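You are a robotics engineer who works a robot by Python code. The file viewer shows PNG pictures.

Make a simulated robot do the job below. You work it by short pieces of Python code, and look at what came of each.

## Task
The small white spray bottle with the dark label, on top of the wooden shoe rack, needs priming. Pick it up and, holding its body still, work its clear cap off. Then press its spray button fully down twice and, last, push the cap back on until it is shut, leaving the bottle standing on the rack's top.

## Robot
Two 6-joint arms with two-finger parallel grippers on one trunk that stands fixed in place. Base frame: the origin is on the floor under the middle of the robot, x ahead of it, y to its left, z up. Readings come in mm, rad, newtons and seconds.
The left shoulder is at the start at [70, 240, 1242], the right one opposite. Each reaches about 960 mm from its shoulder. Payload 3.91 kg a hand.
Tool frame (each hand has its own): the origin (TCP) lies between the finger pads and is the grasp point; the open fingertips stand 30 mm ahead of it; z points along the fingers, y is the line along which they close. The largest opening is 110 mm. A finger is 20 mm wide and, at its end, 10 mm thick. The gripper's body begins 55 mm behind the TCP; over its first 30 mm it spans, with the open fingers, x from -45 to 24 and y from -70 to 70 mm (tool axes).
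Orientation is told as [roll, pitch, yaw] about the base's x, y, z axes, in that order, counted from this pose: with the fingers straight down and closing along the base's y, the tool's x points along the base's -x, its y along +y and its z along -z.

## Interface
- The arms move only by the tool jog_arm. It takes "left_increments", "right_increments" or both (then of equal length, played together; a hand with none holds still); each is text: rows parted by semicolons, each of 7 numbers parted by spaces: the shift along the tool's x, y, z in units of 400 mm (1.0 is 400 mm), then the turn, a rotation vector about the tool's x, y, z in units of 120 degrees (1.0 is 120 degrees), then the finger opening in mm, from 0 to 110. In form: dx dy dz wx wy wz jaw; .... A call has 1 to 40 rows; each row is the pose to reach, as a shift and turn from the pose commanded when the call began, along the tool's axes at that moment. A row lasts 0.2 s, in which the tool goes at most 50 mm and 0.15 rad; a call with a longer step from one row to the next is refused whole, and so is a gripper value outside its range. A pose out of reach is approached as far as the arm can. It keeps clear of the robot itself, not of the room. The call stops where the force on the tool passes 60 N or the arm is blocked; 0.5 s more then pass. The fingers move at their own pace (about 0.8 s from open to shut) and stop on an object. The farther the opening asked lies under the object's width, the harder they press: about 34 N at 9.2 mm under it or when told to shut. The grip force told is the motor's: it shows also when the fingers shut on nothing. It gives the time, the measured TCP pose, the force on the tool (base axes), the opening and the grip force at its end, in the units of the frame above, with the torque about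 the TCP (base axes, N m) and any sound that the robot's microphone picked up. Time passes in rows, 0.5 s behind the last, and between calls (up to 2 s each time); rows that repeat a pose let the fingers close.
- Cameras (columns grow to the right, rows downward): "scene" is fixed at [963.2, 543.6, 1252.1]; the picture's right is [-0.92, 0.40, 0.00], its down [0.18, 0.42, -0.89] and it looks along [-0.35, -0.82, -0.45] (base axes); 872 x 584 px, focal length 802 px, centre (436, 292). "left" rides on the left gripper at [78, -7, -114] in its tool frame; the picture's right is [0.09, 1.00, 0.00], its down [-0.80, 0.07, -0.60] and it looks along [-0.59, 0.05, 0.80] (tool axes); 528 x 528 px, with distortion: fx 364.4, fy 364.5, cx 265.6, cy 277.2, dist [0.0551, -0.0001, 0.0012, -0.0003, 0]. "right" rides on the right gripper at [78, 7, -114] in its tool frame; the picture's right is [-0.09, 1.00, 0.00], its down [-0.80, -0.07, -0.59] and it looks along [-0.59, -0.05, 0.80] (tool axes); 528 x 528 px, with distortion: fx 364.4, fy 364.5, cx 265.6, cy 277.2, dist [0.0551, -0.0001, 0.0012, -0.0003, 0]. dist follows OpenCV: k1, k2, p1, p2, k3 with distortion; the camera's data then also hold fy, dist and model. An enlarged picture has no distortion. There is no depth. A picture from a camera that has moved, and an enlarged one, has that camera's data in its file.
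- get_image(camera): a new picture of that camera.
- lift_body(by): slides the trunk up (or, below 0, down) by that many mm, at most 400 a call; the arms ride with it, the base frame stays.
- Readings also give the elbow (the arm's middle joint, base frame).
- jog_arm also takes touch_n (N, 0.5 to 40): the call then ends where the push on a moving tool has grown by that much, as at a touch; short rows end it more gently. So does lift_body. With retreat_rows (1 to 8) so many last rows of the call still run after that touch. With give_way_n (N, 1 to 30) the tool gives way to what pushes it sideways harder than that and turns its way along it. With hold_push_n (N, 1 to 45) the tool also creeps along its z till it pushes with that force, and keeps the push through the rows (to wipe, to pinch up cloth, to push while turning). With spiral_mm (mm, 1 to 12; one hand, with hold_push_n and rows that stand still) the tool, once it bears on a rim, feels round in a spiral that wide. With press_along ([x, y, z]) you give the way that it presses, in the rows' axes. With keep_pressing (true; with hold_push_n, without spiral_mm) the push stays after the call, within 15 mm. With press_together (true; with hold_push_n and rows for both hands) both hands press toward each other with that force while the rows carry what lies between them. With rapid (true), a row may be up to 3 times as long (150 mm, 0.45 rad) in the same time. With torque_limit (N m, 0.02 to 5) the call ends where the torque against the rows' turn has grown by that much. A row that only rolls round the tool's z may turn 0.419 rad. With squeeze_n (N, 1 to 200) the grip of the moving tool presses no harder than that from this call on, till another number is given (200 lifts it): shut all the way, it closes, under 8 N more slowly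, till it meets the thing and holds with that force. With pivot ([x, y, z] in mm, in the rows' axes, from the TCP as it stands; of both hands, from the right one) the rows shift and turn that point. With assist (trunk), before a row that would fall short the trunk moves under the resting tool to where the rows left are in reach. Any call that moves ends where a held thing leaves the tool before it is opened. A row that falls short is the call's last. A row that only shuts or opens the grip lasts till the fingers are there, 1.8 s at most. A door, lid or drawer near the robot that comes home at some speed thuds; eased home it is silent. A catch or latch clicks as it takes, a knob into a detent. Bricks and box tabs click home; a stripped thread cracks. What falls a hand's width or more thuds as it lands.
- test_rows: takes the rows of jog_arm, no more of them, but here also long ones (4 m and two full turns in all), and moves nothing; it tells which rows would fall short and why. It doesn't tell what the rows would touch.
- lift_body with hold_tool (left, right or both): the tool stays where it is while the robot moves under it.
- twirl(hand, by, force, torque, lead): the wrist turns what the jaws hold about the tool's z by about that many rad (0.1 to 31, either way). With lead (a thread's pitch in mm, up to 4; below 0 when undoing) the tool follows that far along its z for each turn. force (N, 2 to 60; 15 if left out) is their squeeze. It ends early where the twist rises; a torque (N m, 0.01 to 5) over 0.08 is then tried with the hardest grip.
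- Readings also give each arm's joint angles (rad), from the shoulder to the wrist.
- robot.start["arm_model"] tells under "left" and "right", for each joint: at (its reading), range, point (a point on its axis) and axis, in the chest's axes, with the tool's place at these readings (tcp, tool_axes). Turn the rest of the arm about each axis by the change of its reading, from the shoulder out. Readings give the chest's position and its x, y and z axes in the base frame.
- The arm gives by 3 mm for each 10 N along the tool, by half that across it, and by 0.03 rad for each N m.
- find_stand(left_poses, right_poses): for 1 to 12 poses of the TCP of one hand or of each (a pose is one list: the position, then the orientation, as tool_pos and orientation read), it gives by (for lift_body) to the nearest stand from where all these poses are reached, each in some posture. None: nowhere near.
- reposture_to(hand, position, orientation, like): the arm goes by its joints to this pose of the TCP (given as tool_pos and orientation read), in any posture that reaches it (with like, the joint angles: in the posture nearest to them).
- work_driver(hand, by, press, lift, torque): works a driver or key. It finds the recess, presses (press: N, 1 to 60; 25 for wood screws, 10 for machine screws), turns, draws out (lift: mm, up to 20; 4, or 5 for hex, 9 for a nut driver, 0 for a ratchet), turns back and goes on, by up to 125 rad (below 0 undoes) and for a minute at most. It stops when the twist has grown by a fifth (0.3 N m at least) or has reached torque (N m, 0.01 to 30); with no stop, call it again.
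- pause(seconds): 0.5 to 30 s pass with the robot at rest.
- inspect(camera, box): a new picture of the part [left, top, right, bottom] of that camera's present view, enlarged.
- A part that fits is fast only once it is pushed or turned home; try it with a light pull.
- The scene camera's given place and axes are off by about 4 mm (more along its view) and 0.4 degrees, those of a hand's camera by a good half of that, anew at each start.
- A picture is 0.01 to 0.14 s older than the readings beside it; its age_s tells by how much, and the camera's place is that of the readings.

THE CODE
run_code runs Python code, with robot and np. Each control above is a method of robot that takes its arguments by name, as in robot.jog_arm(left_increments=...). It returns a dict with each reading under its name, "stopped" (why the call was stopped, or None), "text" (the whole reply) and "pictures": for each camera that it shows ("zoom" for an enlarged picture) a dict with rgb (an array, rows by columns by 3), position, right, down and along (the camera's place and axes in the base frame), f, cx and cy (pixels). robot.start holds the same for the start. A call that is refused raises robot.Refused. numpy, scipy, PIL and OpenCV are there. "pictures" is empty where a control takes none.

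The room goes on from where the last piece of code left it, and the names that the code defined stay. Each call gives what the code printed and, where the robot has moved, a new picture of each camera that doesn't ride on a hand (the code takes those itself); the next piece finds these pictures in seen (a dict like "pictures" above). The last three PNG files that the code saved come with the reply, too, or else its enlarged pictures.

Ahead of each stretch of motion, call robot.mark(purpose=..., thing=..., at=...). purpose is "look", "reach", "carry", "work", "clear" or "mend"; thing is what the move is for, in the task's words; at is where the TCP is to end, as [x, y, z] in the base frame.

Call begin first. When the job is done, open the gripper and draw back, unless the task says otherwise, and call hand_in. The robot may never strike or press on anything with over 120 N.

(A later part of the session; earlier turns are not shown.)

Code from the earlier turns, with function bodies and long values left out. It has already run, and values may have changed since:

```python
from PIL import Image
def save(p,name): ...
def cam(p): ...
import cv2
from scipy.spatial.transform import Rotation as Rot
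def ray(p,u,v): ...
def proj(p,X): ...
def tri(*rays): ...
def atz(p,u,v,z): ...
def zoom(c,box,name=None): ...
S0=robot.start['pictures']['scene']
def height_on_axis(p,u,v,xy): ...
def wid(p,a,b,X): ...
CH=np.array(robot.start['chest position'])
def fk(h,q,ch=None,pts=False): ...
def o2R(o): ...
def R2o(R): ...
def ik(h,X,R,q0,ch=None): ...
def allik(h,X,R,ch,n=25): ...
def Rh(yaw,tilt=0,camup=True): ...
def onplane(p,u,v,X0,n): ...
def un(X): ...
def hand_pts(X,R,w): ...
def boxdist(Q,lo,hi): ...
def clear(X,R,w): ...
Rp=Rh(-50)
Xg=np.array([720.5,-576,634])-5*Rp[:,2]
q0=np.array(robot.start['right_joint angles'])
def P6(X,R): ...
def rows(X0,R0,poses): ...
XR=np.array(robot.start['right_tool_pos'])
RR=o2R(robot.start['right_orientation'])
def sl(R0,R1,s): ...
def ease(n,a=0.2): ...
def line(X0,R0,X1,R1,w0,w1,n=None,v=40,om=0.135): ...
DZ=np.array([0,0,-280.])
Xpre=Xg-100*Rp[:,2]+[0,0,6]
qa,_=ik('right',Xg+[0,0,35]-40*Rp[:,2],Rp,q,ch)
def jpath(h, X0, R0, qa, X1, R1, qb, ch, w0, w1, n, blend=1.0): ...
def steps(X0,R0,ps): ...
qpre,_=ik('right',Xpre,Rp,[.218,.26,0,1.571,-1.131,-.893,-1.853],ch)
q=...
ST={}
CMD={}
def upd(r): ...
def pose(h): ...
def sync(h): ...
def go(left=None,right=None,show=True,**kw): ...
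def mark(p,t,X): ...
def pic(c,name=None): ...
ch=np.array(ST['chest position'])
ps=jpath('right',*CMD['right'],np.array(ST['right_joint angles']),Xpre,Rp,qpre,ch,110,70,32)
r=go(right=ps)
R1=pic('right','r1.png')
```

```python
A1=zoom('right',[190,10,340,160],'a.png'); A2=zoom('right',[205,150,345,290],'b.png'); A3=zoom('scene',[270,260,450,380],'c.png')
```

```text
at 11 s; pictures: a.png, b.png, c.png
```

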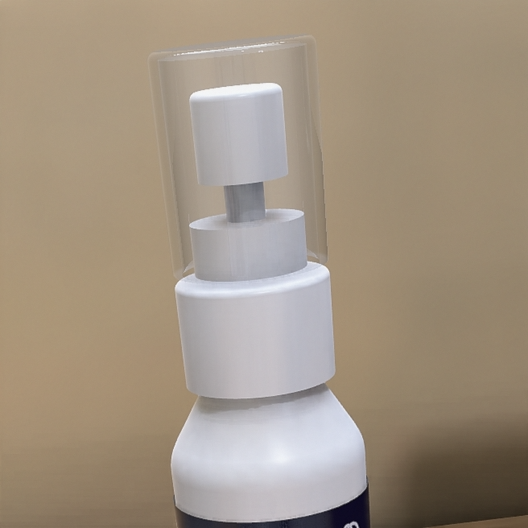

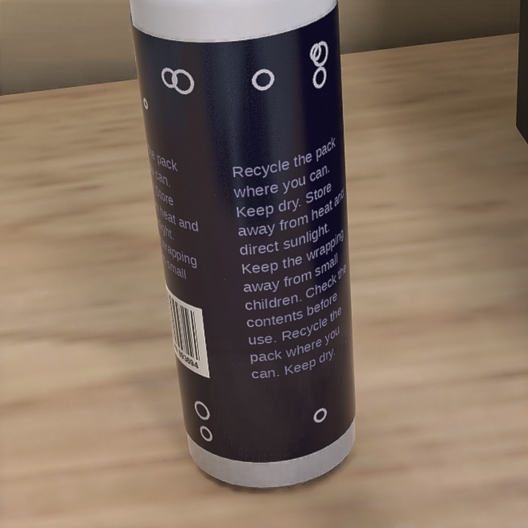

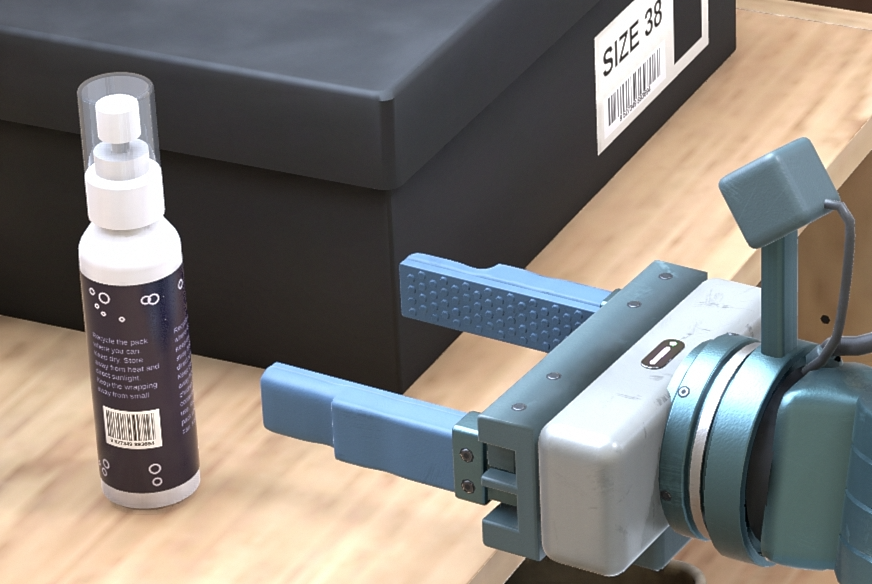

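```python
X,R=pose('right')
for t in [(10,35.45,30),(-10,35.45,30),(10,-45.45,30),(-10,-45.45,30),(10,-35.45,30),(-10,-35.45,30),(24,70,-55),(24,-70,-55)]:
    print(t,proj(A3,X+R@np.array(t)),proj(R1,X+R@np.array(t)))
for nm,a,b in [('screw1',(27,375),(519,407)),('screw2',(131,368),(555,376.5)),('screw3',(387,352.5),(633,304.5)),('screw4',(501.5,347),(666,275.5)),('led',(298.5,487),(674,343))]:
    P,e=tri(ray(R1,*a),ray(A3,*b)); print(nm,R.T@(P-X),e)
for nm,a,b in [('captop',(232,48),(116,91)),('btntop',(236,91),(117,104)),('collartop',(252,283),(123,173)),('collarbot',(260,382),(126,213))]:
    P,e=tri(ray(A1,*a),ray(A3,*b)); print(nm,P,R.T@(P-X),e)
P,e=tri(ray(A2,272,445),ray(A3,151,485)); print('base',P,R.T@(P-X),e)
F1=zoom('right',[150,180,390,290],'a.png')
```

```text
(10, 35.45, 30) [381.95  248.749] [348.426 197.304]
(-10, 35.45, 30) [384.66  302.114] [346.136 238.346]
(10, -45.45, 30) [242.7   358.843] [159.625 212.331]
(-10, -45.45, 30) [246.593 414.214] [170.953 251.359]
(10, -35.45, 30) [260.712 344.602] [182.588 210.605]
(-10, -35.45, 30) [264.446 399.718] [192.269 249.81 ]
(24, 70, -55) [660.018 222.526] [607.426 295.331]
(24, -70, -55) [433.527 420.407] [-61.201 338.42 ]
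screw1 [ 21.234 -45.557 -67.915] [np.float64(2.40630455204357), np.float64(2.406304552043551)]
screw2 [ 21.331 -24.933 -68.337] [np.float64(2.5707474804112254), np.float64(2.5707474804113173)]
screw3 [ 21.523  24.583 -68.181] [np.float64(2.3805193630092716), np.float64(2.380519363009323)]
screw4 [ 22.658  44.2   -69.25 ] [np.float64(2.480160459259743), np.float64(2.480160459259752)]
led [ 22.144   6.671 -91.751] [np.float64(2.5099425929550834), np.float64(2.509942592955088)]
captop [ 719.717 -574.446  706.719] [ 68.029   0.09  104.73 ] [np.float64(1.6937910829008276), np.float64(1.6937910829008624)]
btntop [ 719.784 -574.74   701.775] [ 63.083   0.232 104.974] [np.float64(1.528481919339689), np.float64(1.5284819193396078)]
collartop [ 719.955 -574.944  676.814] [ 38.122   0.258 105.123] [np.float64(1.5620176848948386), np.float64(1.5620176848948357)]
collarbot [ 720.196 -575.135  662.189] [ 23.496   0.209 105.356] [np.float64(1.6434441100322819), np.float64(1.643444110032412)]
base [ 720.577 -576.665  557.919] [-80.779   1.005 106.285] [np.float64(2.356884553630475), np.float64(2.3568845536305094)]
at 11 s; pictures: a.png
```

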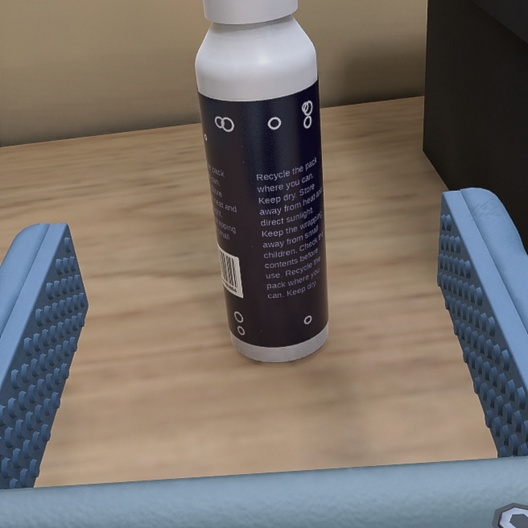

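```python
def azd(p,a,b,r):
    o,d1=ray(p,*a);_,d2=ray(p,*b); a1=np.arctan2(d1[1],d1[0]);a2=np.arctan2(d2[1],d2[0]); D=r/np.sin(abs(a1-a2)/2); am=(a1+a2)/2
    return o[:2]+D*np.array([np.cos(am),np.sin(am)])
print(azd(A2,(131,20),(337.5,10),16.6),azd(A2,(187,430),(355,420),16.6))
X0,R0_=CMD['right']
Xg=X0+103*Rp[:,2]+[0,0,-4.5]+0.3*Rp[:,1]
mark('reach','small white spray bottle',Xg)
ps=line(X0,R0_,Xg,Rp,70,54,n=7)
r=go(right=ps)
GR0=pose('right'); G0=pic('right','a.png')
r=go(right=[(Xg,Rp,18)])
GR=pose('right'); G1=pic('right','b.png'); A4=zoom('scene',[240,260,420,380],'c.png')
```

```text
[ 721.989 -578.535] [ 723.442 -580.796]
stopped: None
clock: 13.3
left_tool_pos: [723.5, 239.0, 639.3]
left_orientation: [0.002, 0.003, 0.0]
left_ft_force: [1.0, -0.3, 0.2]
left_moment: [-0.01, 0.02, 0.04]
left_grip_width: 109.9
left_finger_force: 0.2
left_joint angles: [0.829, 0.0, 0.0, 1.173, -0.002, -2.0, 0.0]
left_elbow: [387.0, 240.6, 702.8]
right_tool_pos: [717.3, -576.1, 632.6]
right_orientation: [2.518, 1.569, -1.5]
right_ft_force: [-0.3, 0.3, -0.1]
right_moment: [-0.02, 0.0, 0.01]
right_grip_width: 55.0
right_finger_force: 0.1
right_joint angles: [0.393, 0.36, 0.0, 1.265, -1.136, -0.775, -1.716]
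right_elbow: [237.8, -384.5, 619.5]
right joints allow a turn about the tool's z of: [4.712, -1.222]
trunk travel left (down, up): [-457.0, 483.0]
chest position: [3.9, 0.1, 962.3]
chest axes: [[1.0, 0.0, -0.0035], [0.0, 1.0, 0.0007], [0.0035, -0.0007, 1.0]]
stopped: None
clock: 14.0
left_tool_pos: [723.5, 238.9, 639.3]
left_orientation: [0.002, 0.003, 0.0]
left_ft_force: [-0.1, 0.4, 0.1]
left_mean force: [0.21, -0.05, 0.19]
left_moment: [-0.02, -0.01, 0.0]
left_grip_width: 109.9
left_finger_force: 0.1
left_joint angles: [0.829, 0.0, 0.0, 1.171, -0.002, -2.0, 0.0]
left_elbow: [387.0, 240.6, 702.8]
right_tool_pos: [717.1, -576.3, 632.8]
right_orientation: [1.619, 1.569, -2.396]
right_ft_force: [-1.2, -0.6, 1.2]
right_mean force: [-0.01, -0.12, 0.12]
right_moment: [-0.02, 0.03, 0.02]
right_grip_width: 32.0
right_finger_force: 33.8
right_joint angles: [0.393, 0.36, 0.0, 1.265, -1.133, -0.775, -1.719]
right_elbow: [235.3, -384.4, 614.7]
right joints allow a turn about the tool's z of: [4.712, -1.222]
trunk travel left (down, up): [-457.0, 483.0]
chest position: [3.9, 0.1, 962.3]
chest axes: [[1.0, 0.0, -0.0035], [0.0, 1.0, 0.0007], [0.0035, -0.0007, 1.0]]
at 14 s; pictures: scene, a.png, b.png, c.png
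```

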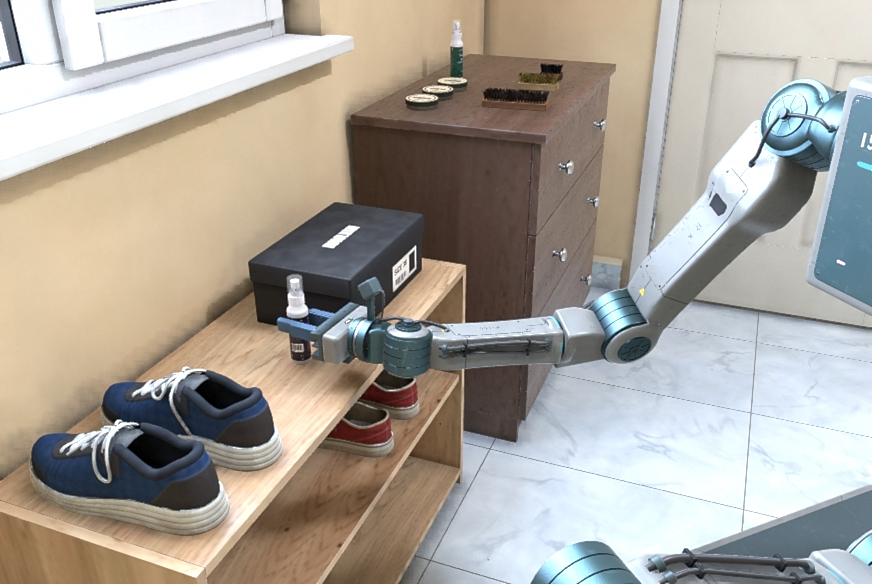

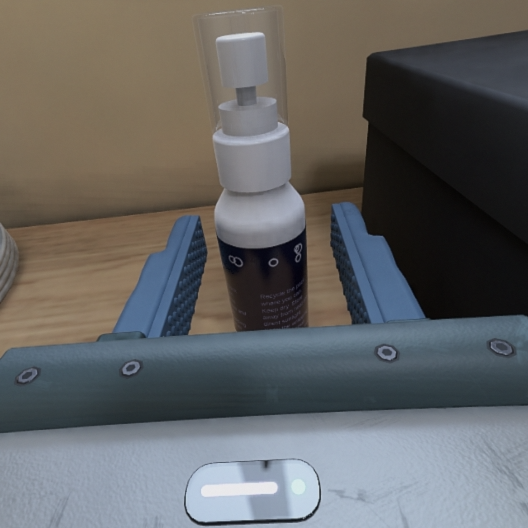

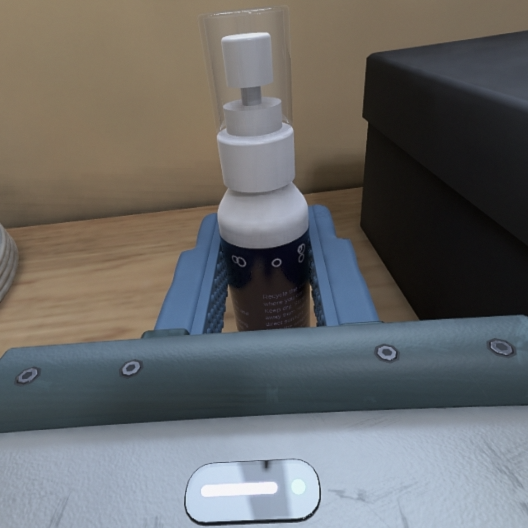

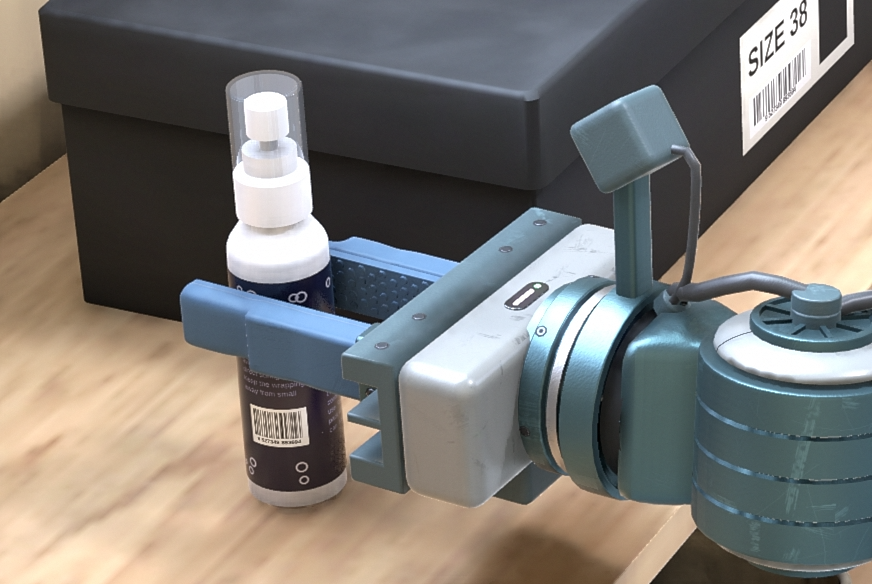

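```python
ch=np.array(ST['chest position']); qg=np.array(ST['right_joint angles'])
Xup=Xg-120*Rp[:,2]+[0,0,55]
qa,_=ik('right',Xup,Rp,qg,ch)
YR,YL=42,-72
W=np.array([580,-60,670.]); RW=Rh(YR); RLw=Rh(YL,0,False)
qb,e=ik('right',W,RW,[0,0,0,1.9,-1.9,.87,-1.1],ch); print(qa,qb,e)
for dz in(60,110):
    ql,e2=ik('left',W+[0,0,dz]-15*RLw[:,2],RLw,[.25,-.3,0,1.7,1.16,-1.4,-1.16],ch); print(ql,e2)
print(proj(S0,W+[0,0,60]))
for s in np.linspace(0,1,9):
    X,R=fk('right',qa+(qb-qa)*s,ch); print('   ',X,np.degrees(np.arccos(min(1,R[2,0]))).round(1),clear(X,R,33),un(X-74*R[:,0]))
def bez(P,n):
    out=[]
    for s in ease(n):
        Q=[np.array(p,float) for p in P]
        while len(Q)>1: Q=[a+(b-a)*s for a,b in zip(Q,Q[1:])]
        out.append(Q[0])
    return out
up=[(X,Rp,18) for X in bez([Xg,Xg+[0,0,45],Xg+[0,0,55]-30*Rp[:,2],Xup],8)]
sw=jpath('right',Xup,Rp,qa,W,RW,qb,ch,18,18,20,blend=0)
print(steps(Xg,Rp,up+sw))
print(robot.test_rows(right_increments=rows(Xg,Rp,up+sw))['text'])
```

```text
[ 0.22   0.265  0.     1.718 -1.028 -0.963 -2.016] [ 0.014 -0.17   0.     1.929 -2.091  0.86  -1.078] 6.945011747281122e-11
[ 0.247 -0.308  0.     1.789  1.13  -1.355 -1.105] 1.243920162995111e-10
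[ 0.305 -0.332  0.     1.86   1.079 -1.401 -0.985] 1.1202808920632367e-10
[539.672 426.69 ]
    [ 641.85  -482.735  690.5  ] 0.0 [96, 69, 112, 388] [[112.511 795.202 616.499]]
    [ 655.735 -434.877  710.931] 8.9 [114, 125, 103, 414] [[161.155 781.538 637.828]]
    [ 662.995 -380.504  727.051] 15.6 [135, 173, 80, 432] [[210.145 754.891 655.789]]
    [ 663.65  -321.98   736.769] 19.8 [157, 214, 97, 443] [[256.814 716.877 667.146]]
    [ 657.981 -261.989  738.698] 21.2 [176, 260, 124, 456] [[298.413 670.003 669.722]]
    [ 646.4   -203.317  732.274] 19.8 [198, 305, 168, 471] [[332.308 617.266 662.666]]
    [ 629.329 -148.632  717.797] 15.7 [221, 342, 202, 490] [[356.198 561.724 646.554]]
    [ 607.118 -100.261  696.409] 9.0 [247, 369, 241, 512] [[368.325 506.112 623.316]]
    [580. -60. 670.] 0.0 [276, 391, 280, 534] [[367.696 452.548 595.999]]
(np.float64(32.9340035652328), 0.11838135773694017)
right hand would fall short: row 19 (row 19: the arm can't take that pose from this posture; short by 20.0 mm and 0.07 rad; another posture of the arm reaches the last pose; with assist the robot looks for a place from which the rows are in reach)
at 14 s; pictures: scene
```

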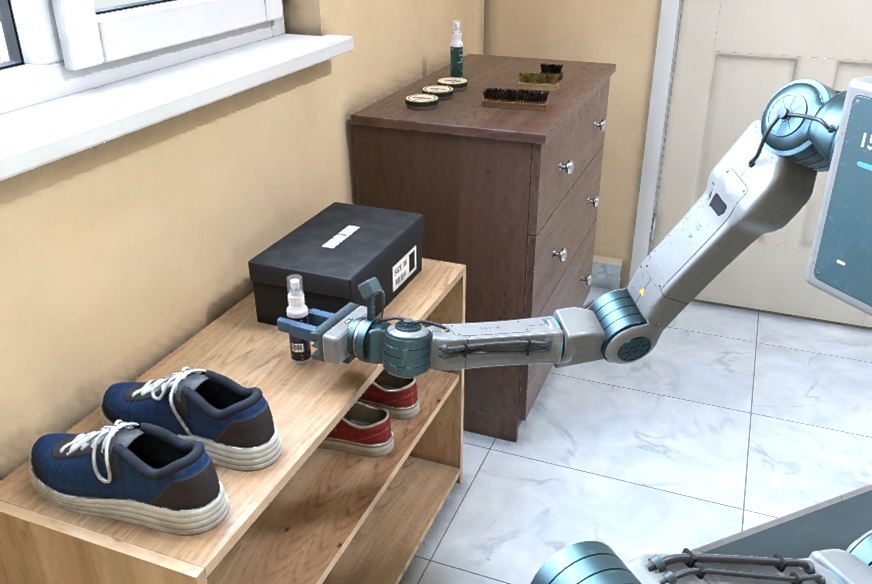

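```python
W=np.array([580,-55,645.])
qb,e=ik('right',W,RW,qb,ch); print(qb)
mark('carry','small white spray bottle',W)
r=go(right=up)
if not r['stopped'] and ST['right_grip_width']>28:
    r=upd(robot.reposture_to(hand='right',position=[float(v) for v in W],orientation=[float(v) for v in R2o(RW)],like=[float(v) for v in qb]))
    print(r['stopped'],r['text']); sync('right')
    print(Rot.from_matrix(pose('right')[1]@RW.T).as_rotvec())
G2=pic('right','a.png'); A5=zoom('scene',[470,420,680,560],'b.png'); RZ0=zoom('right',[155,0,355,200],'c.png')
```

```text
[-0.004 -0.176  0.     1.874 -2.036  0.829 -1.166]
stopped: None
clock: 16.1
left_tool_pos: [723.6, 239.0, 639.2]
left_orientation: [0.002, 0.003, 0.0]
left_ft_force: [0.7, 0.7, -0.7]
left_moment: [0.02, 0.0, -0.03]
left_grip_width: 109.9
left_finger_force: 0.0
left_joint angles: [0.829, 0.0, 0.0, 1.171, -0.002, -1.998, 0.0]
left_elbow: [387.0, 240.6, 702.8]
right_tool_pos: [640.8, -482.7, 688.9]
right_orientation: [1.529, 1.569, -2.489]
right_ft_force: [0.2, -0.2, 0.1]
right_moment: [0.0, 0.0, -0.04]
right_grip_width: 32.0
right_finger_force: 34.2
right_joint angles: [0.216, 0.26, 0.0, 1.726, -1.033, -0.969, -2.019]
right_elbow: [173.7, -347.0, 580.5]
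right joints allow a turn about the tool's z of: [4.887, -0.873]
trunk travel left (down, up): [-457.0, 483.0]
chest position: [3.8, 0.3, 962.3]
chest axes: [[1.0, 0.0, -0.0034], [0.0, 1.0, 0.0005], [0.0034, -0.0005, 1.0]]
Traceback (most recent call last):
  File "code14", line 7, in <module>
    r=upd(robot.reposture_to(hand='right',position=[float(v) for v in W],orientation=[float(v) for v in R2o(RW)],like=[float(v) for v in qb]))
          ~~~~~~~~~~~~~~~~~~^^^^^^^^^^^^^^^^^^^^^^^^^^^^^^^^^^^^^^^^^^^^^^^^^^^^^^^^^^^^^^^^^^^^^^^^^^^^^^^^^^^^^^^^^^^^^^^^^^^^^^^^^^^^^^^^^
Refused: it found no way there; nothing moved
at 16 s; pictures: scene
```

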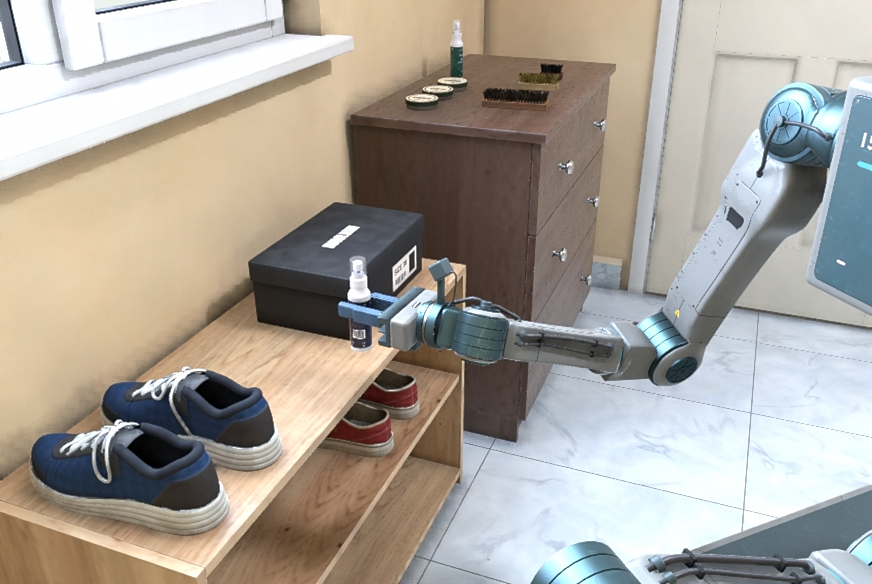

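```python
for Wt,yr in (([580,-55,645],42),([620,-55,645],42),([600,-100,660],42),([640,-100,680],42),([600,-60,680],60),([640,-120,700],35),([680,-80,700],45)):
    qb,e=ik('right',np.array(Wt),Rh(yr),[0,0,0,1.9,-1.9,.87,-1.1],ch)
    XLt=np.array(Wt)+[0,0,66]-15*RLw[:,2]
    ql,e2=ik('left',XLt,RLw,[.25,-.3,0,1.7,1.16,-1.4,-1.16],ch)
    print(Wt,yr,qb,ql,round(e2,3),robot.find_stand(right_poses=[P6(Wt,Rh(yr))])['text'],robot.find_stand(left_poses=[P6(XLt,RLw)])['text'])
    sw=jpath('right',Xup,Rp,qa,np.array(Wt),Rh(yr),qb,ch,18,18,20,blend=0)
    print('   R',robot.test_rows(right_increments=rows(Xup,Rp,sw))['text'])
    lp=jpath('left',*CMD['left'],np.array(ST['left_joint angles']),XLt,RLw,ql,ch,110,50,22,blend=0.5)
    print('   L',robot.test_rows(left_increments=rows(*CMD['left'],lp))['text'])
```

```text
[580, -55, 645] 42 [-0.004 -0.176  0.     1.874 -2.036  0.829 -1.166] [ 0.23  -0.285  0.     1.761  1.163 -1.337 -1.147] 0.0 by: 0.0 by: -400.0
   R every row is in reach
   L left hand would fall short: row 18, 19, 20, 21, 22 (row 18: the arm would meet the robot's body; short by 9.0 mm and 0.052 rad; the last pose is in reach with the trunk moved by 150.0 mm; with assist the robot looks for a place from which the rows are in reach)
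[620, -55, 645] 42 [ 0.093 -0.157  0.     1.768 -2.022  0.807 -1.167] [ 0.325 -0.252  0.     1.635  1.198 -1.297 -1.168] 0.0 by: 0.0 by: 100.0
   R every row is in reach
   L left hand would fall short: row 19, 20, 21, 22 (row 19: the arm would meet the robot's body; short by 5.0 mm and 0.035 rad; the last pose is in reach with the trunk moved by 100.0 mm; with assist the robot looks for a place from which the rows are in reach)
[600, -100, 660] 42 [ 0.057 -0.035  0.     1.864 -1.965  0.807 -1.075] [ 0.288 -0.387  0.     1.686  1.063 -1.325 -1.163] 0.0 by: 0.0 by: None
   R every row is in reach
   L left hand would fall short: row 16, 17, 18, 19, 20, 21, 22 (row 16: the arm would meet the robot's body; short by 21.0 mm and 0.122 rad; the last pose is in reach with the trunk moved by -450.0 mm; with assist the robot looks for a place from which the rows are in reach)
[640, -100, 680] 42 [ 0.166 -0.032  0.     1.793 -1.998  0.819 -1.026] [ 0.404 -0.352  0.     1.585  1.088 -1.29  -1.135] 0.0 by: 0.0 by: -400.0
   R every row is in reach
   L left hand would fall short: row 17, 18, 19, 20, 21, 22 (row 17: the arm would meet the robot's body; short by 12.0 mm and 0.07 rad; the last pose is in reach with the trunk moved by -350.0 mm; with assist the robot looks for a place from which the rows are in reach)
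[600, -60, 680] 60 [ 0.181 -0.039  0.     1.774 -1.821  1.096 -1.136] [ 0.311 -0.296  0.     1.751  1.131 -1.346 -1.075] 0.0 by: 0.0 by: -300.0
   R every row is in reach
   L left hand would fall short: row 18, 19, 20, 21, 22 (row 18: the arm would meet the robot's body; short by 14.0 mm and 0.087 rad; the last pose is in reach with the trunk moved by 200.0 mm; with assist the robot looks for a place from which the rows are in reach)
[640, -120, 700] 35 [ 0.151 -0.029  0.     1.872 -2.152  0.749 -0.875] [ 0.427 -0.401  0.     1.589  1.034 -1.298 -1.109] 0.006 by: 0.0 by: -400.0
   R every row is in reach
   L left hand would fall short: row 16, 17, 18, 19, 20, 21, 22 (row 16: the arm would meet the robot's body; short by 12.0 mm and 0.052 rad; the last pose is in reach with the trunk moved by -400.0 mm; with assist the robot looks for a place from which the rows are in reach)
[680, -80, 700] 45 [ 0.291 -0.062  0.     1.685 -2.005  0.869 -1.03 ] [ 0.518 -0.279  0.     1.489  1.155 -1.265 -1.109] 0.0 by: 0.0 by: -100.0
   R every row is in reach
   L left hand would fall short: row 21, 22 (row 21: the arm would meet the robot's body; short by 6.0 mm and 0.035 rad; the last pose is in reach with the trunk moved by -100.0 mm; with assist the robot looks for a place from which the rows are in reach)
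at 16 s; pictures: scene
```

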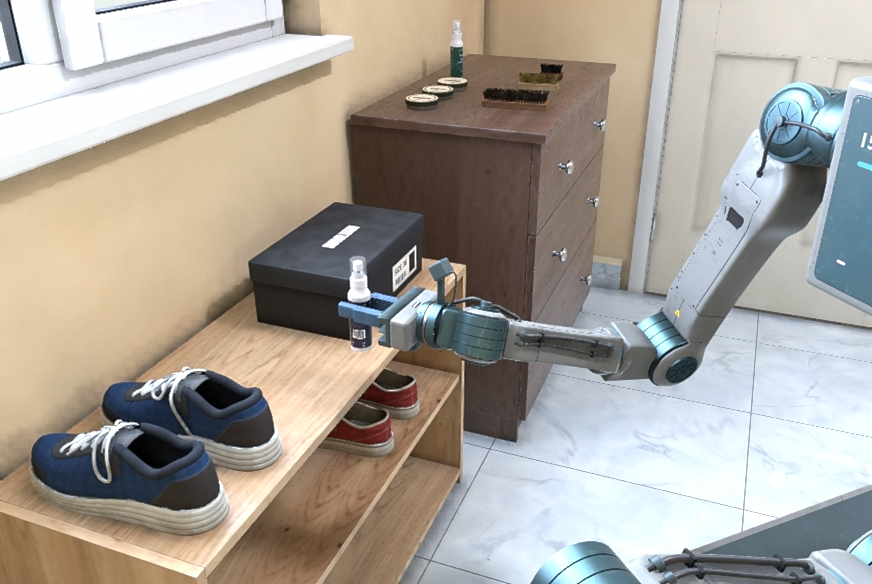

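```python
for Wt,yr,yl in (([630,-15,660],62,-65),([640,-15,660],60,-62),([650,-15,650],58,-62)):
    qb,e=ik('right',np.array(Wt),Rh(yr),[0,0,0,1.9,-1.9,.87,-1.1],ch)
    Rl=Rh(yl,0,False)
    XLt=np.array(Wt)+6*Rh(yr)[:,2]+[0,0,66]-15*Rl[:,2]
    ql,e2=ik('left',XLt,Rl,[.25,-.3,0,1.7,1.16,-1.4,-1.16],ch)
    Xp=XLt+[0,0,40]+35*Rl[:,2]
    qp,_=ik('left',Xp+20*Rl[:,1],Rl,ql,ch); qp2,_=ik('left',Xp-20*Rl[:,1],Rl,ql,ch)
    print(Wt,yr,qb,ql,qp[1],qp2[1],proj(S0,XLt))
    for n in (20,22,24,26):
        sw=jpath('right',Xup,Rp,qa,np.array(Wt),Rh(yr),qb,ch,18,18,n,blend=0)
        print('   R',n,steps(Xup,Rp,sw),robot.test_rows(right_increments=rows(Xup,Rp,sw))['text'])
    print(np.min([clear(*p) for p in sw],axis=0), max(np.degrees(np.arccos(min(1,p[1][2,0]))) for p in sw))
    lp=jpath('left',*CMD['left'],np.array(ST['left_joint angles']),XLt,Rl,ql,ch,110,50,22,blend=0.5)+[(Xp+20*Rl[:,1],Rl,20),(Xp-20*Rl[:,1],Rl,20)]
    print('   L',robot.test_rows(left_increments=rows(*CMD['left'],lp))['text'])
```

```text
[630, -15, 660] 62 [ 0.251 -0.135  0.     1.615 -1.859  1.11  -1.241] [ 0.315 -0.174  0.     1.714  1.198 -1.206 -1.08 ] -0.22293739300310766 -0.29607411937755185 [531.009 476.625]
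   R 20 (np.float64(33.8938812932766), 0.1348659749044897) every row is in reach
   R 22 (np.float64(30.75389249830034), 0.1228901839744454) every row is in reach
   R 24 (np.float64(28.238626217242253), 0.1122400126484124) every row is in reach
   R 26 (np.float64(26.068056808921916), 0.10401496490700973) every row is in reach
[ 96  78  56 389] 19.183542563160103
   L left hand would fall short: row 24 (row 24: the arm would meet the robot's body; short by 36.0 mm and 0.0 rad; the last pose is in reach with the trunk moved by 200.0 mm; with assist the robot looks for a place from which the rows are in reach)
[640, -15, 660] 60 [ 0.261 -0.141  0.     1.6   -1.875  1.075 -1.24 ] [ 0.316 -0.186  0.     1.71   1.161 -1.16  -1.074] -0.22929312861426696 -0.3067325389468405 [522.417 478.848]
   R 20 (np.float64(33.76730793133358), 0.1329903189604448) every row is in reach
   R 22 (np.float64(30.635446709924842), 0.12120697284740764) every row is in reach
   R 24 (np.float64(28.127225012586635), 0.11067401201638764) every row is in reach
   R 26 (np.float64(25.96311566243611), 0.10258327703110592) every row is in reach
[ 96  78  55 389] 18.992574842954532
   L left hand would fall short: row 24 (row 24: the arm would meet the robot's body; short by 38.0 mm and 0.0 rad; the last pose is in reach with the trunk moved by 200.0 mm; with assist the robot looks for a place from which the rows are in reach)
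[650, -15, 650] 58 [ 0.266 -0.145  0.     1.564 -1.875  1.032 -1.268] [ 0.33  -0.178  0.     1.66   1.182 -1.143 -1.108] -0.21973832765642018 -0.29316563230705633 [512.861 489.381]
   R 20 (np.float64(33.81687187886641), 0.1313043385482261) every row is in reach
   R 22 (np.float64(30.687552298668866), 0.11971588131923268) every row is in reach
   R 24 (np.float64(28.176968772005416), 0.10926123395919161) every row is in reach
   R 26 (np.float64(26.00836299671167), 0.10130878529968149) every row is in reach
[ 96  78  51 389] 18.07222248367423
   L left hand would fall short: row 24 (row 24: the arm would meet the robot's body; short by 32.0 mm and 0.0 rad; the last pose is in reach with the trunk moved by 200.0 mm; with assist the robot looks for a place from which the rows are in reach)
at 16 s; pictures: scene
```

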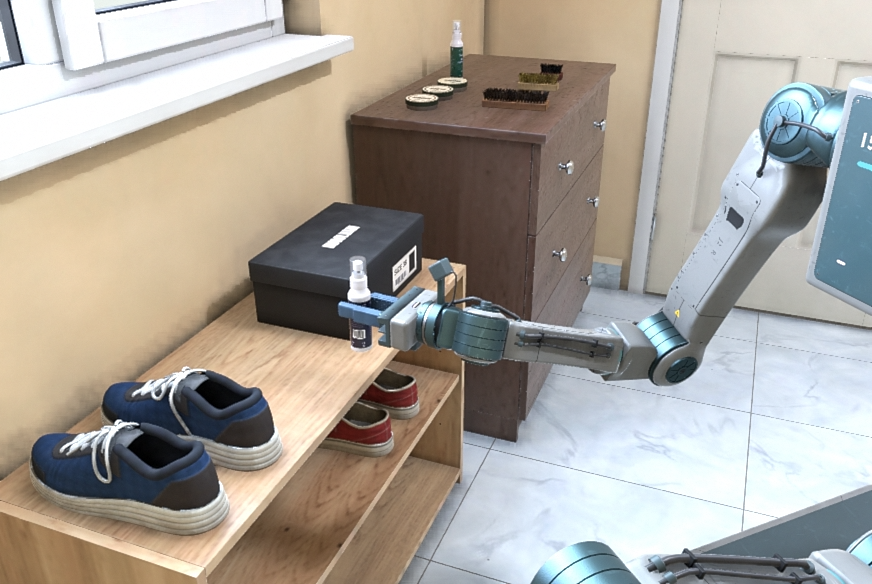

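```python
YR,YL=65,-67
W=np.array([660,8,660.]); RW=Rh(YR); RLw=Rh(YL,0,False)
qb,e=ik('right',W,RW,qb,ch)
XLt=W+6*RW[:,2]+[0,0,66]-15*RLw[:,2]; Xp=XLt+[0,0,40]+35*RLw[:,2]
ql,e2=ik('left',XLt,RLw,ql,ch)
print(qb,ql,ik('left',Xp+20*RLw[:,1],RLw,ql,ch)[0][1],ik('left',Xp-20*RLw[:,1],RLw,ql,ch)[0][1])
sw=jpath('right',Xup,Rp,qa,W,RW,qb,ch,18,18,24,blend=0)
t1=robot.test_rows(right_increments=rows(Xup,Rp,sw))['text']; print(t1,np.min([clear(*p) for p in sw],axis=0))
print('bottle foot to shoes',min(boxdist(un(p[0]-76*p[1][:,0]+6*p[1][:,2]),[285,800,559],[530,1095,680]) for p in sw)-17)
lp=jpath('left',*CMD['left'],np.array(ST['left_joint angles']),XLt,RLw,ql,ch,110,50,22,blend=0.5)+[(Xp+20*RLw[:,1],RLw,20),(Xp-20*RLw[:,1],RLw,20)]
t2=robot.test_rows(left_increments=rows(*CMD['left'],lp))['text']; print(t2)
if t1.startswith('every') and t2.startswith('every'):
    mark('carry','small white spray bottle',W)
    try:
        r=upd(robot.reposture_to(hand='right',position=[float(v) for v in W],orientation=[float(v) for v in R2o(RW)],like=[float(v) for v in qb]))
        print(r['stopped'],r['text']); sync('right')
        print(Rot.from_matrix(pose('right')[1]@RW.T).as_rotvec())
        G2=pic('right','a.png'); A5=zoom('scene',[420,450,621,584],'b.png'); RZ0=zoom('right',[155,0,355,200],'c.png')
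    except robot.Refused as ex: print('refused',ex)
```

```text
[ 0.346 -0.161  0.     1.477 -1.848  1.134 -1.291] [ 0.398 -0.094  0.     1.602  1.302 -1.211 -1.11 ] -0.1447762006126221 -0.20109947625890282
every row is in reach [ 96  78  47 389]
bottle foot to shoes 13.450259257619972
every row is in reach
refused it found no way there; nothing moved
at 16 s; pictures: scene
```

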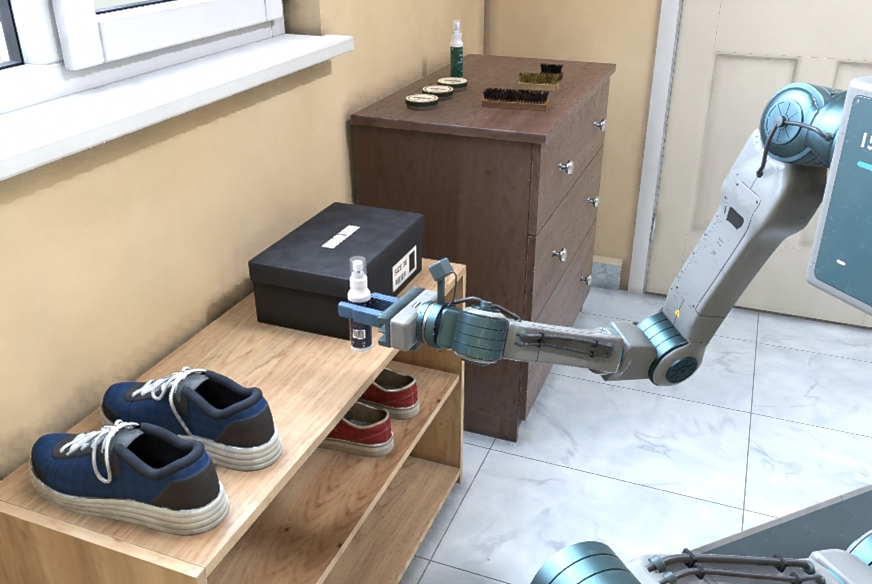

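```python
from scipy.interpolate import CubicSpline
def jspline(h,X0,R0,X1,R1,qs,ts,ch,w,n):
    cs=CubicSpline(ts,np.array(qs),bc_type='natural'); xa,ra=fk(h,qs[0],ch); xb,rb=fk(h,qs[-1],ch); out=[];Q=[]
    for s in ease(n):
        q=cs(s); x,r=fk(h,q,ch); Q.append(q)
        out.append((x+(1-s)*(X0-xa)+s*(X1-xb),r@sl(ra.T@R0,rb.T@R1,s),w))
    return out,Q
qn=np.array(ST['right_joint angles']); xm,rm=fk('right',qn,ch); print(xm-pose('right')[0],Rot.from_matrix(rm@pose('right')[1].T).as_rotvec())
qm=np.array([0.06,0.05,0,1.80,-1.45,0,-1.66])
sw,Q=jspline('right',Xup,Rp,W,RW,[qa,qm,qb],[0,0.461,1],ch,18,24)
for p,q in zip(sw,Q): print(p[0],q,np.degrees(np.arccos(min(1,p[1][2,0]))).round(1),clear(*p),round(boxdist(un(p[0]-76*p[1][:,0]+6*p[1][:,2]),[285,800,559],[530,1095,680])-17))
print(steps(Xup,Rp,sw),robot.test_rows(right_increments=rows(Xup,Rp,sw))['text'])
```

```text
[-1.303  2.081  2.308] [ 0.001 -0.002 -0.   ]
[ 642.253 -480.436  690.717] [ 0.217  0.262  0.     1.72  -1.033 -0.952 -2.012] 0.0 [96, 78, 111, 389] 154
[ 643.363 -473.436  691.353] [ 0.208  0.255  0.     1.726 -1.049 -0.918 -1.999] 1.4 [98, 86, 110, 393] 148
[ 644.902 -461.446  692.364] [ 0.193  0.241  0.     1.735 -1.075 -0.861 -1.977] 3.2 [100, 98, 111, 399] 137
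[ 646.456 -444.051  693.664] [ 0.173  0.223  0.     1.748 -1.111 -0.782 -1.947] 5.4 [104, 117, 114, 405] 123
[ 647.568 -420.803  695.093] [ 0.148  0.2    0.     1.764 -1.157 -0.68  -1.909] 8.0 [111, 141, 103, 413] 106
[ 647.902 -395.134  696.249] [ 0.123  0.175  0.     1.779 -1.206 -0.572 -1.868] 10.5 [119, 168, 89, 422] 91
[ 647.661 -368.799  696.938] [ 0.101  0.15   0.     1.792 -1.255 -0.463 -1.827] 12.5 [129, 184, 84, 425] 82
[ 647.172 -342.003  697.073] [ 0.083  0.126  0.     1.801 -1.302 -0.354 -1.787] 14.1 [135, 202, 91, 429] 81
[ 646.767 -314.917  696.584] [ 0.07   0.102  0.     1.806 -1.349 -0.245 -1.747] 15.3 [142, 220, 98, 434] 88
[ 646.775 -287.682  695.435] [ 0.062  0.079  0.     1.807 -1.395 -0.136 -1.708] 16.1 [149, 240, 107, 440] 102
[ 647.507 -260.404  693.639] [ 0.059  0.056  0.     1.802 -1.439 -0.027 -1.67 ] 16.5 [155, 260, 123, 448] 120
[ 649.214 -233.161  691.274] [ 0.064  0.033  0.     1.791 -1.482  0.082 -1.632] 16.6 [162, 282, 142, 458] 140
[ 651.762 -205.987  688.403] [ 0.076  0.012  0.     1.774 -1.524  0.191 -1.594] 16.3 [169, 299, 160, 470] 159
[ 654.815 -178.927  685.105] [ 0.093 -0.01   0.     1.752 -1.564  0.3   -1.558] 15.6 [175, 315, 170, 485] 178
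[ 658.024 -152.064  681.507] [ 0.115 -0.03   0.     1.726 -1.604  0.41  -1.522] 14.6 [182, 330, 177, 501] 197
[ 661.038 -125.524  677.756] [ 0.142 -0.051  0.     1.695 -1.642  0.519 -1.486] 13.2 [189, 337, 187, 520] 216
[663.52  -99.467 674.004] [ 0.173 -0.071  0.     1.661 -1.68   0.629 -1.451] 11.5 [198, 344, 197, 541] 236
[665.152 -74.09  670.39 ] [ 0.207 -0.091  0.     1.624 -1.717  0.739 -1.416] 9.6 [206, 352, 208, 563] 255
[665.647 -49.62  667.032] [ 0.244 -0.11   0.     1.585 -1.754  0.848 -1.381] 7.3 [209, 363, 216, 588] 274
[664.862 -27.726 664.191] [ 0.28  -0.129  0.     1.547 -1.788  0.951 -1.348] 4.9 [209, 376, 222, 611] 292
[663.308 -11.541 662.217] [ 0.308 -0.143  0.     1.516 -1.814  1.031 -1.323] 2.8 [209, 388, 222, 624] 306
[661.657  -0.497 660.941] [ 0.329 -0.153  0.     1.494 -1.833  1.088 -1.305] 1.2 [209, 396, 222, 631] 316
[660.443   5.905 660.228] [ 0.341 -0.159  0.     1.481 -1.844  1.123 -1.295] 0.0 [209, 401, 222, 635] 322
[660.   8. 660.] [ 0.346 -0.161  0.     1.477 -1.848  1.134 -1.291] 0.0 [209, 402, 222, 637] 324
(np.float64(27.444012736108913), 0.1165252521024609) every row is in reach
at 16 s; pictures: scene
```

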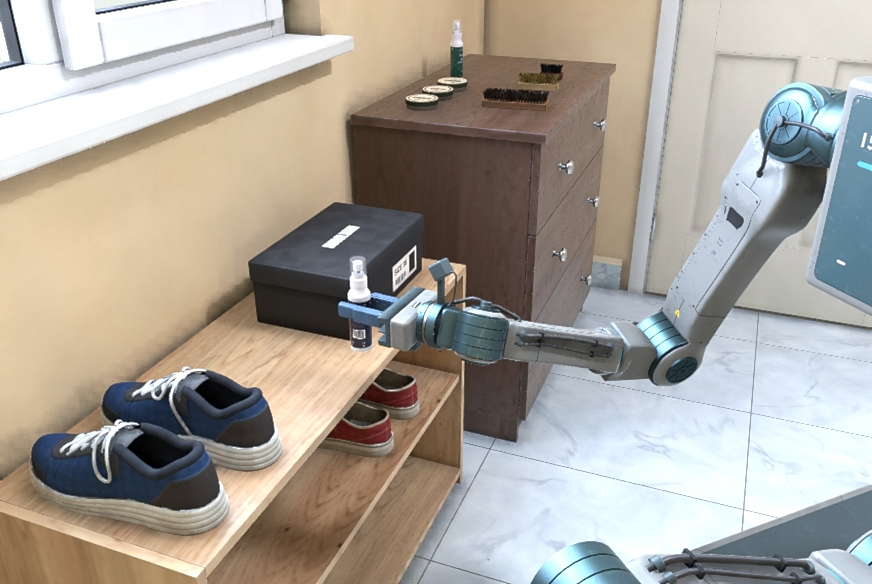

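```python
mark('carry','small white spray bottle',W)
SW=sw
r=go(right=sw)
print(Rot.from_matrix(pose('right')[1]@RW.T).as_rotvec())
G2=pic('right','a.png'); A5=zoom('scene',[420,450,621,584],'b.png'); RZ0=zoom('right',[155,0,355,200],'c.png')
```

```text
stopped: None
clock: 21.4
left_tool_pos: [724.2, 239.6, 639.5]
left_orientation: [0.001, 0.003, 0.0]
left_ft_force: [-0.3, -0.2, -0.9]
left_moment: [0.02, 0.02, -0.01]
left_grip_width: 109.9
left_finger_force: 0.0
left_joint angles: [0.829, 0.0, 0.0, 1.171, -0.002, -2.0, 0.0]
left_elbow: [387.0, 240.6, 702.8]
right_tool_pos: [659.0, 8.3, 659.1]
right_orientation: [0.637, 1.567, -1.366]
right_ft_force: [-0.2, -0.9, -1.4]
right_moment: [0.04, 0.02, 0.0]
right_grip_width: 32.0
right_finger_force: 33.9
right_joint angles: [0.34, -0.166, 0.0, 1.489, -1.857, 1.14, -1.29]
right_elbow: [226.8, -173.0, 588.0]
right joints allow a turn about the tool's z of: [4.189, -1.571]
trunk travel left (down, up): [-457.0, 483.0]
chest position: [3.6, -1.2, 962.8]
chest axes: [[1.0, 0.0, -0.0036], [0.0, 1.0, -0.0004], [0.0036, 0.0004, 1.0]]
[-0.004 -0.001  0.004]
at 21 s; pictures: scene, a.png, b.png, c.png
```

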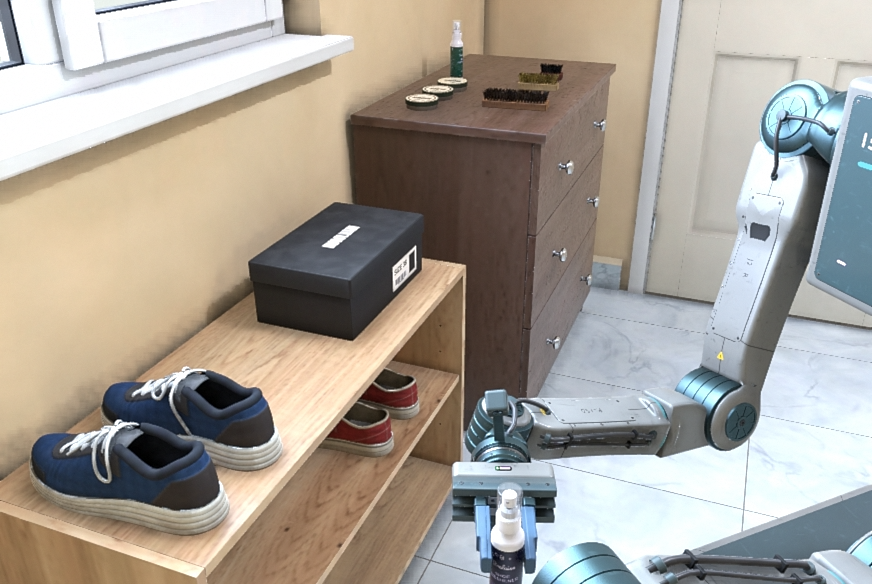

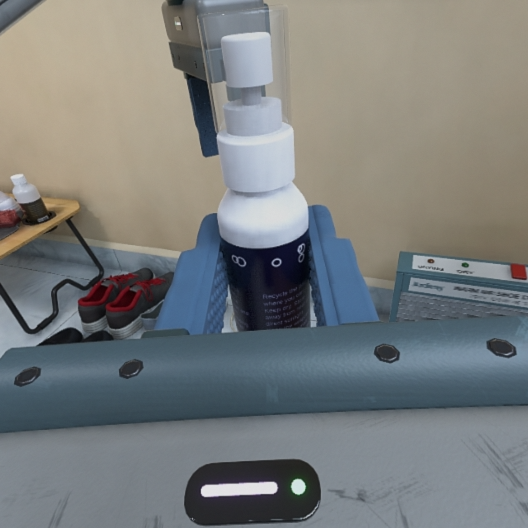

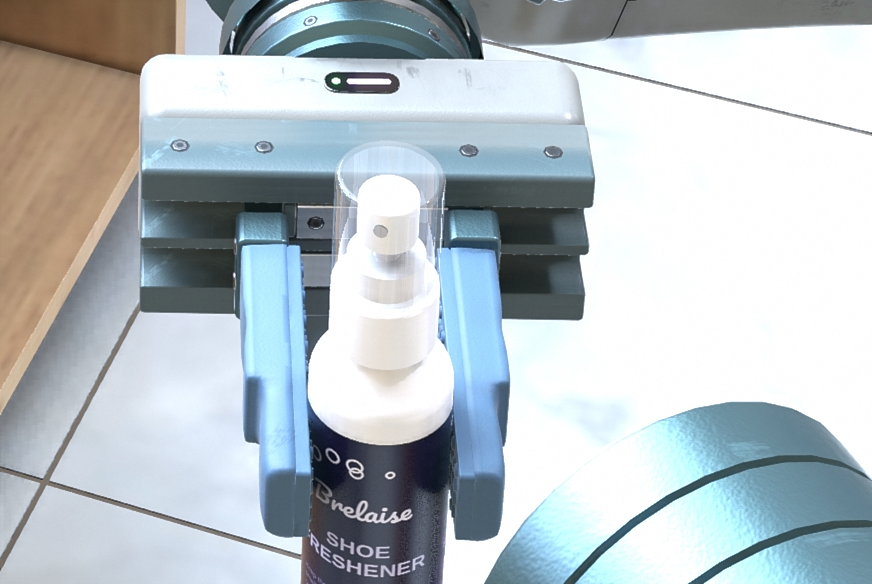

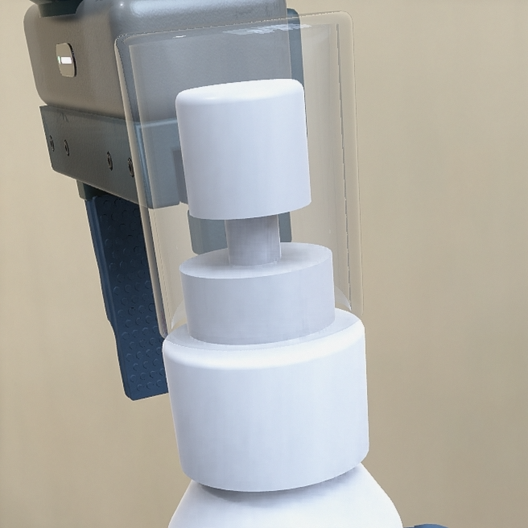

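```python
from PIL import ImageDraw
def rect(p,O,ex,ey,xr,yr,s=12,name=None,grid=True):
    # resample picture on the plane O + a*ex + b*ey (a to the right, b up)
    a=np.arange(xr[0]*s,xr[1]*s)/s; b=np.arange(yr[1]*s,yr[0]*s,-1)/s
    A,Bm=np.meshgrid(a,b); Pw=np.array(O)+A[...,None]*ex+Bm[...,None]*ey-np.array(p['position'])
    M=np.linalg.inv(np.array([p['right'],p['down'],p['along']]).T); c=Pw@M.T
    x=c[...,0]/c[...,2];y=c[...,1]/c[...,2]
    if p.get('dist') is not None:
        k1,k2,p1,p2,k3=p['dist']; r2=x*x+y*y; k=1+k1*r2+k2*r2*r2
        x,y=x*k+2*p1*x*y+p2*(r2+2*x*x), y*k+p1*(r2+2*y*y)+2*p2*x*y
    im=cv2.remap(p['rgb'],(p['cx']+p['f']*x).astype('f4'),(p['cy']+p.get('fy',p['f'])*y).astype('f4'),cv2.INTER_CUBIC)
    I=Image.fromarray(im.copy())
    if grid:
        d=ImageDraw.Draw(I)
        for v in range(int(xr[0]),int(xr[1])+1):
            u=(v-xr[0])*s; L=12 if v%5==0 else 5
            d.line([u,0,u,L],fill='red'); d.line([u,I.height-L,u,I.height],fill='red')
            if v%5==0: d.text((u+2,12),str(v),fill='red')
        for v in range(int(yr[0]),int(yr[1])+1):
            u=(yr[1]-v)*s; L=12 if v%5==0 else 5
            d.line([0,u,L,u],fill='red'); d.line([I.width-L,u,I.width,u],fill='red')
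            if v%5==0: d.text((14,u-5),str(v),fill='red')
    if name: I.save(name)
    return I
X,R=pose('right')
rect(RZ0,X+7*R[:,2],R[:,1],R[:,0],(-25,25),(22,80),14,'a.png')
for nm,a,b in [('screw1',(27,375),(553,152)),('screw2',(131,368),(469,150.5)),('screw3',(387,352.5),(263,147)),('screw4',(501.5,347),(180,146)),('led',(298.5,487),(336,81))]:
    P,e=tri(ray(G2,*a),ray(A5,*b)); print(nm,R.T@(P-X),e)
for nm,a,b in [('captop',(233,26),(390,174)),('btntop',(239,91),(389,193))]:
    P,e=tri(ray(RZ0,*a),ray(A5,*b)); print(nm,P,R.T@(P-X),e)
# side view at the grasp, relative to the screws
Xq,Rq=GR
for nm,a,b in [('screw1',(27,375),(381,345.5)),('screw2',(131,368),(419,316)),('screw3',(387,352.5),(506,249)),('screw4',(501.5,347),(540,222.5))]:
    P,e=tri(ray(G1,*a),ray(A4,*b)); print(nm,Rq.T@(P-Xq),e)
for nm,a,b in [('captop',(243,11),(264,88)),('btntop',(246,37),(265,101)),('collar',(255.5,133),(271,170))]:
    P,e=tri(ray(G1,*a),ray(A4,*b)); print(nm,Rq.T@(P-Xq),e)
print('base',Rq.T@(onplane(A4,298.5,482,Xq,Rq[:,1])-Xq),'top',Rq.T@(onplane(A4,264,88,Xq,Rq[:,1])-Xq))
```

```text
screw1 [ 18.645 -50.597 -62.184] [np.float64(1.0749321768851798), np.float64(1.0749321768855225)]
screw2 [ 18.555 -29.197 -62.222] [np.float64(1.7026682212630673), np.float64(1.7026682212630393)]
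screw3 [ 19.493  22.799 -63.152] [np.float64(2.7498941669461505), np.float64(2.749894166946133)]
screw4 [ 19.957  43.395 -63.644] [np.float64(3.085125851152993), np.float64(3.085125851153141)]
led [ 19.601   3.542 -87.624] [np.float64(2.5433492710615315), np.float64(2.543349271061663)]
captop [662.345  21.154 735.102] [76.046 -2.176 12.841] [np.float64(2.2048170838582855), np.float64(2.2048170838583108)]
btntop [662.09   20.693 729.281] [70.224 -2.227 12.333] [np.float64(2.215120345093809), np.float64(2.2151203450937738)]
screw1 [ 19.704 -46.738 -68.928] [np.float64(1.9503215486087608), np.float64(1.9503215486088927)]
screw2 [ 19.635 -25.692 -69.029] [np.float64(1.9490100056077078), np.float64(1.949010005607659)]
screw3 [ 18.541  25.898 -68.294] [np.float64(2.1033021588320504), np.float64(2.1033021588316796)]
screw4 [ 16.999  48.695 -66.892] [np.float64(2.0802873745367334), np.float64(2.080287374536923)]
captop [73.985 -0.413  1.027] [np.float64(1.9819517103617075), np.float64(1.9819517103615856)]
btntop [68.795 -0.151  1.493] [np.float64(1.6855895762037207), np.float64(1.6855895762039839)]
collar [43.958 -0.135  2.022] [np.float64(1.9501197579464151), np.float64(1.9501197579462606)]
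base [-77.592   0.      2.446] top [71.42   0.     2.037]
at 21 s; pictures: a.png
```

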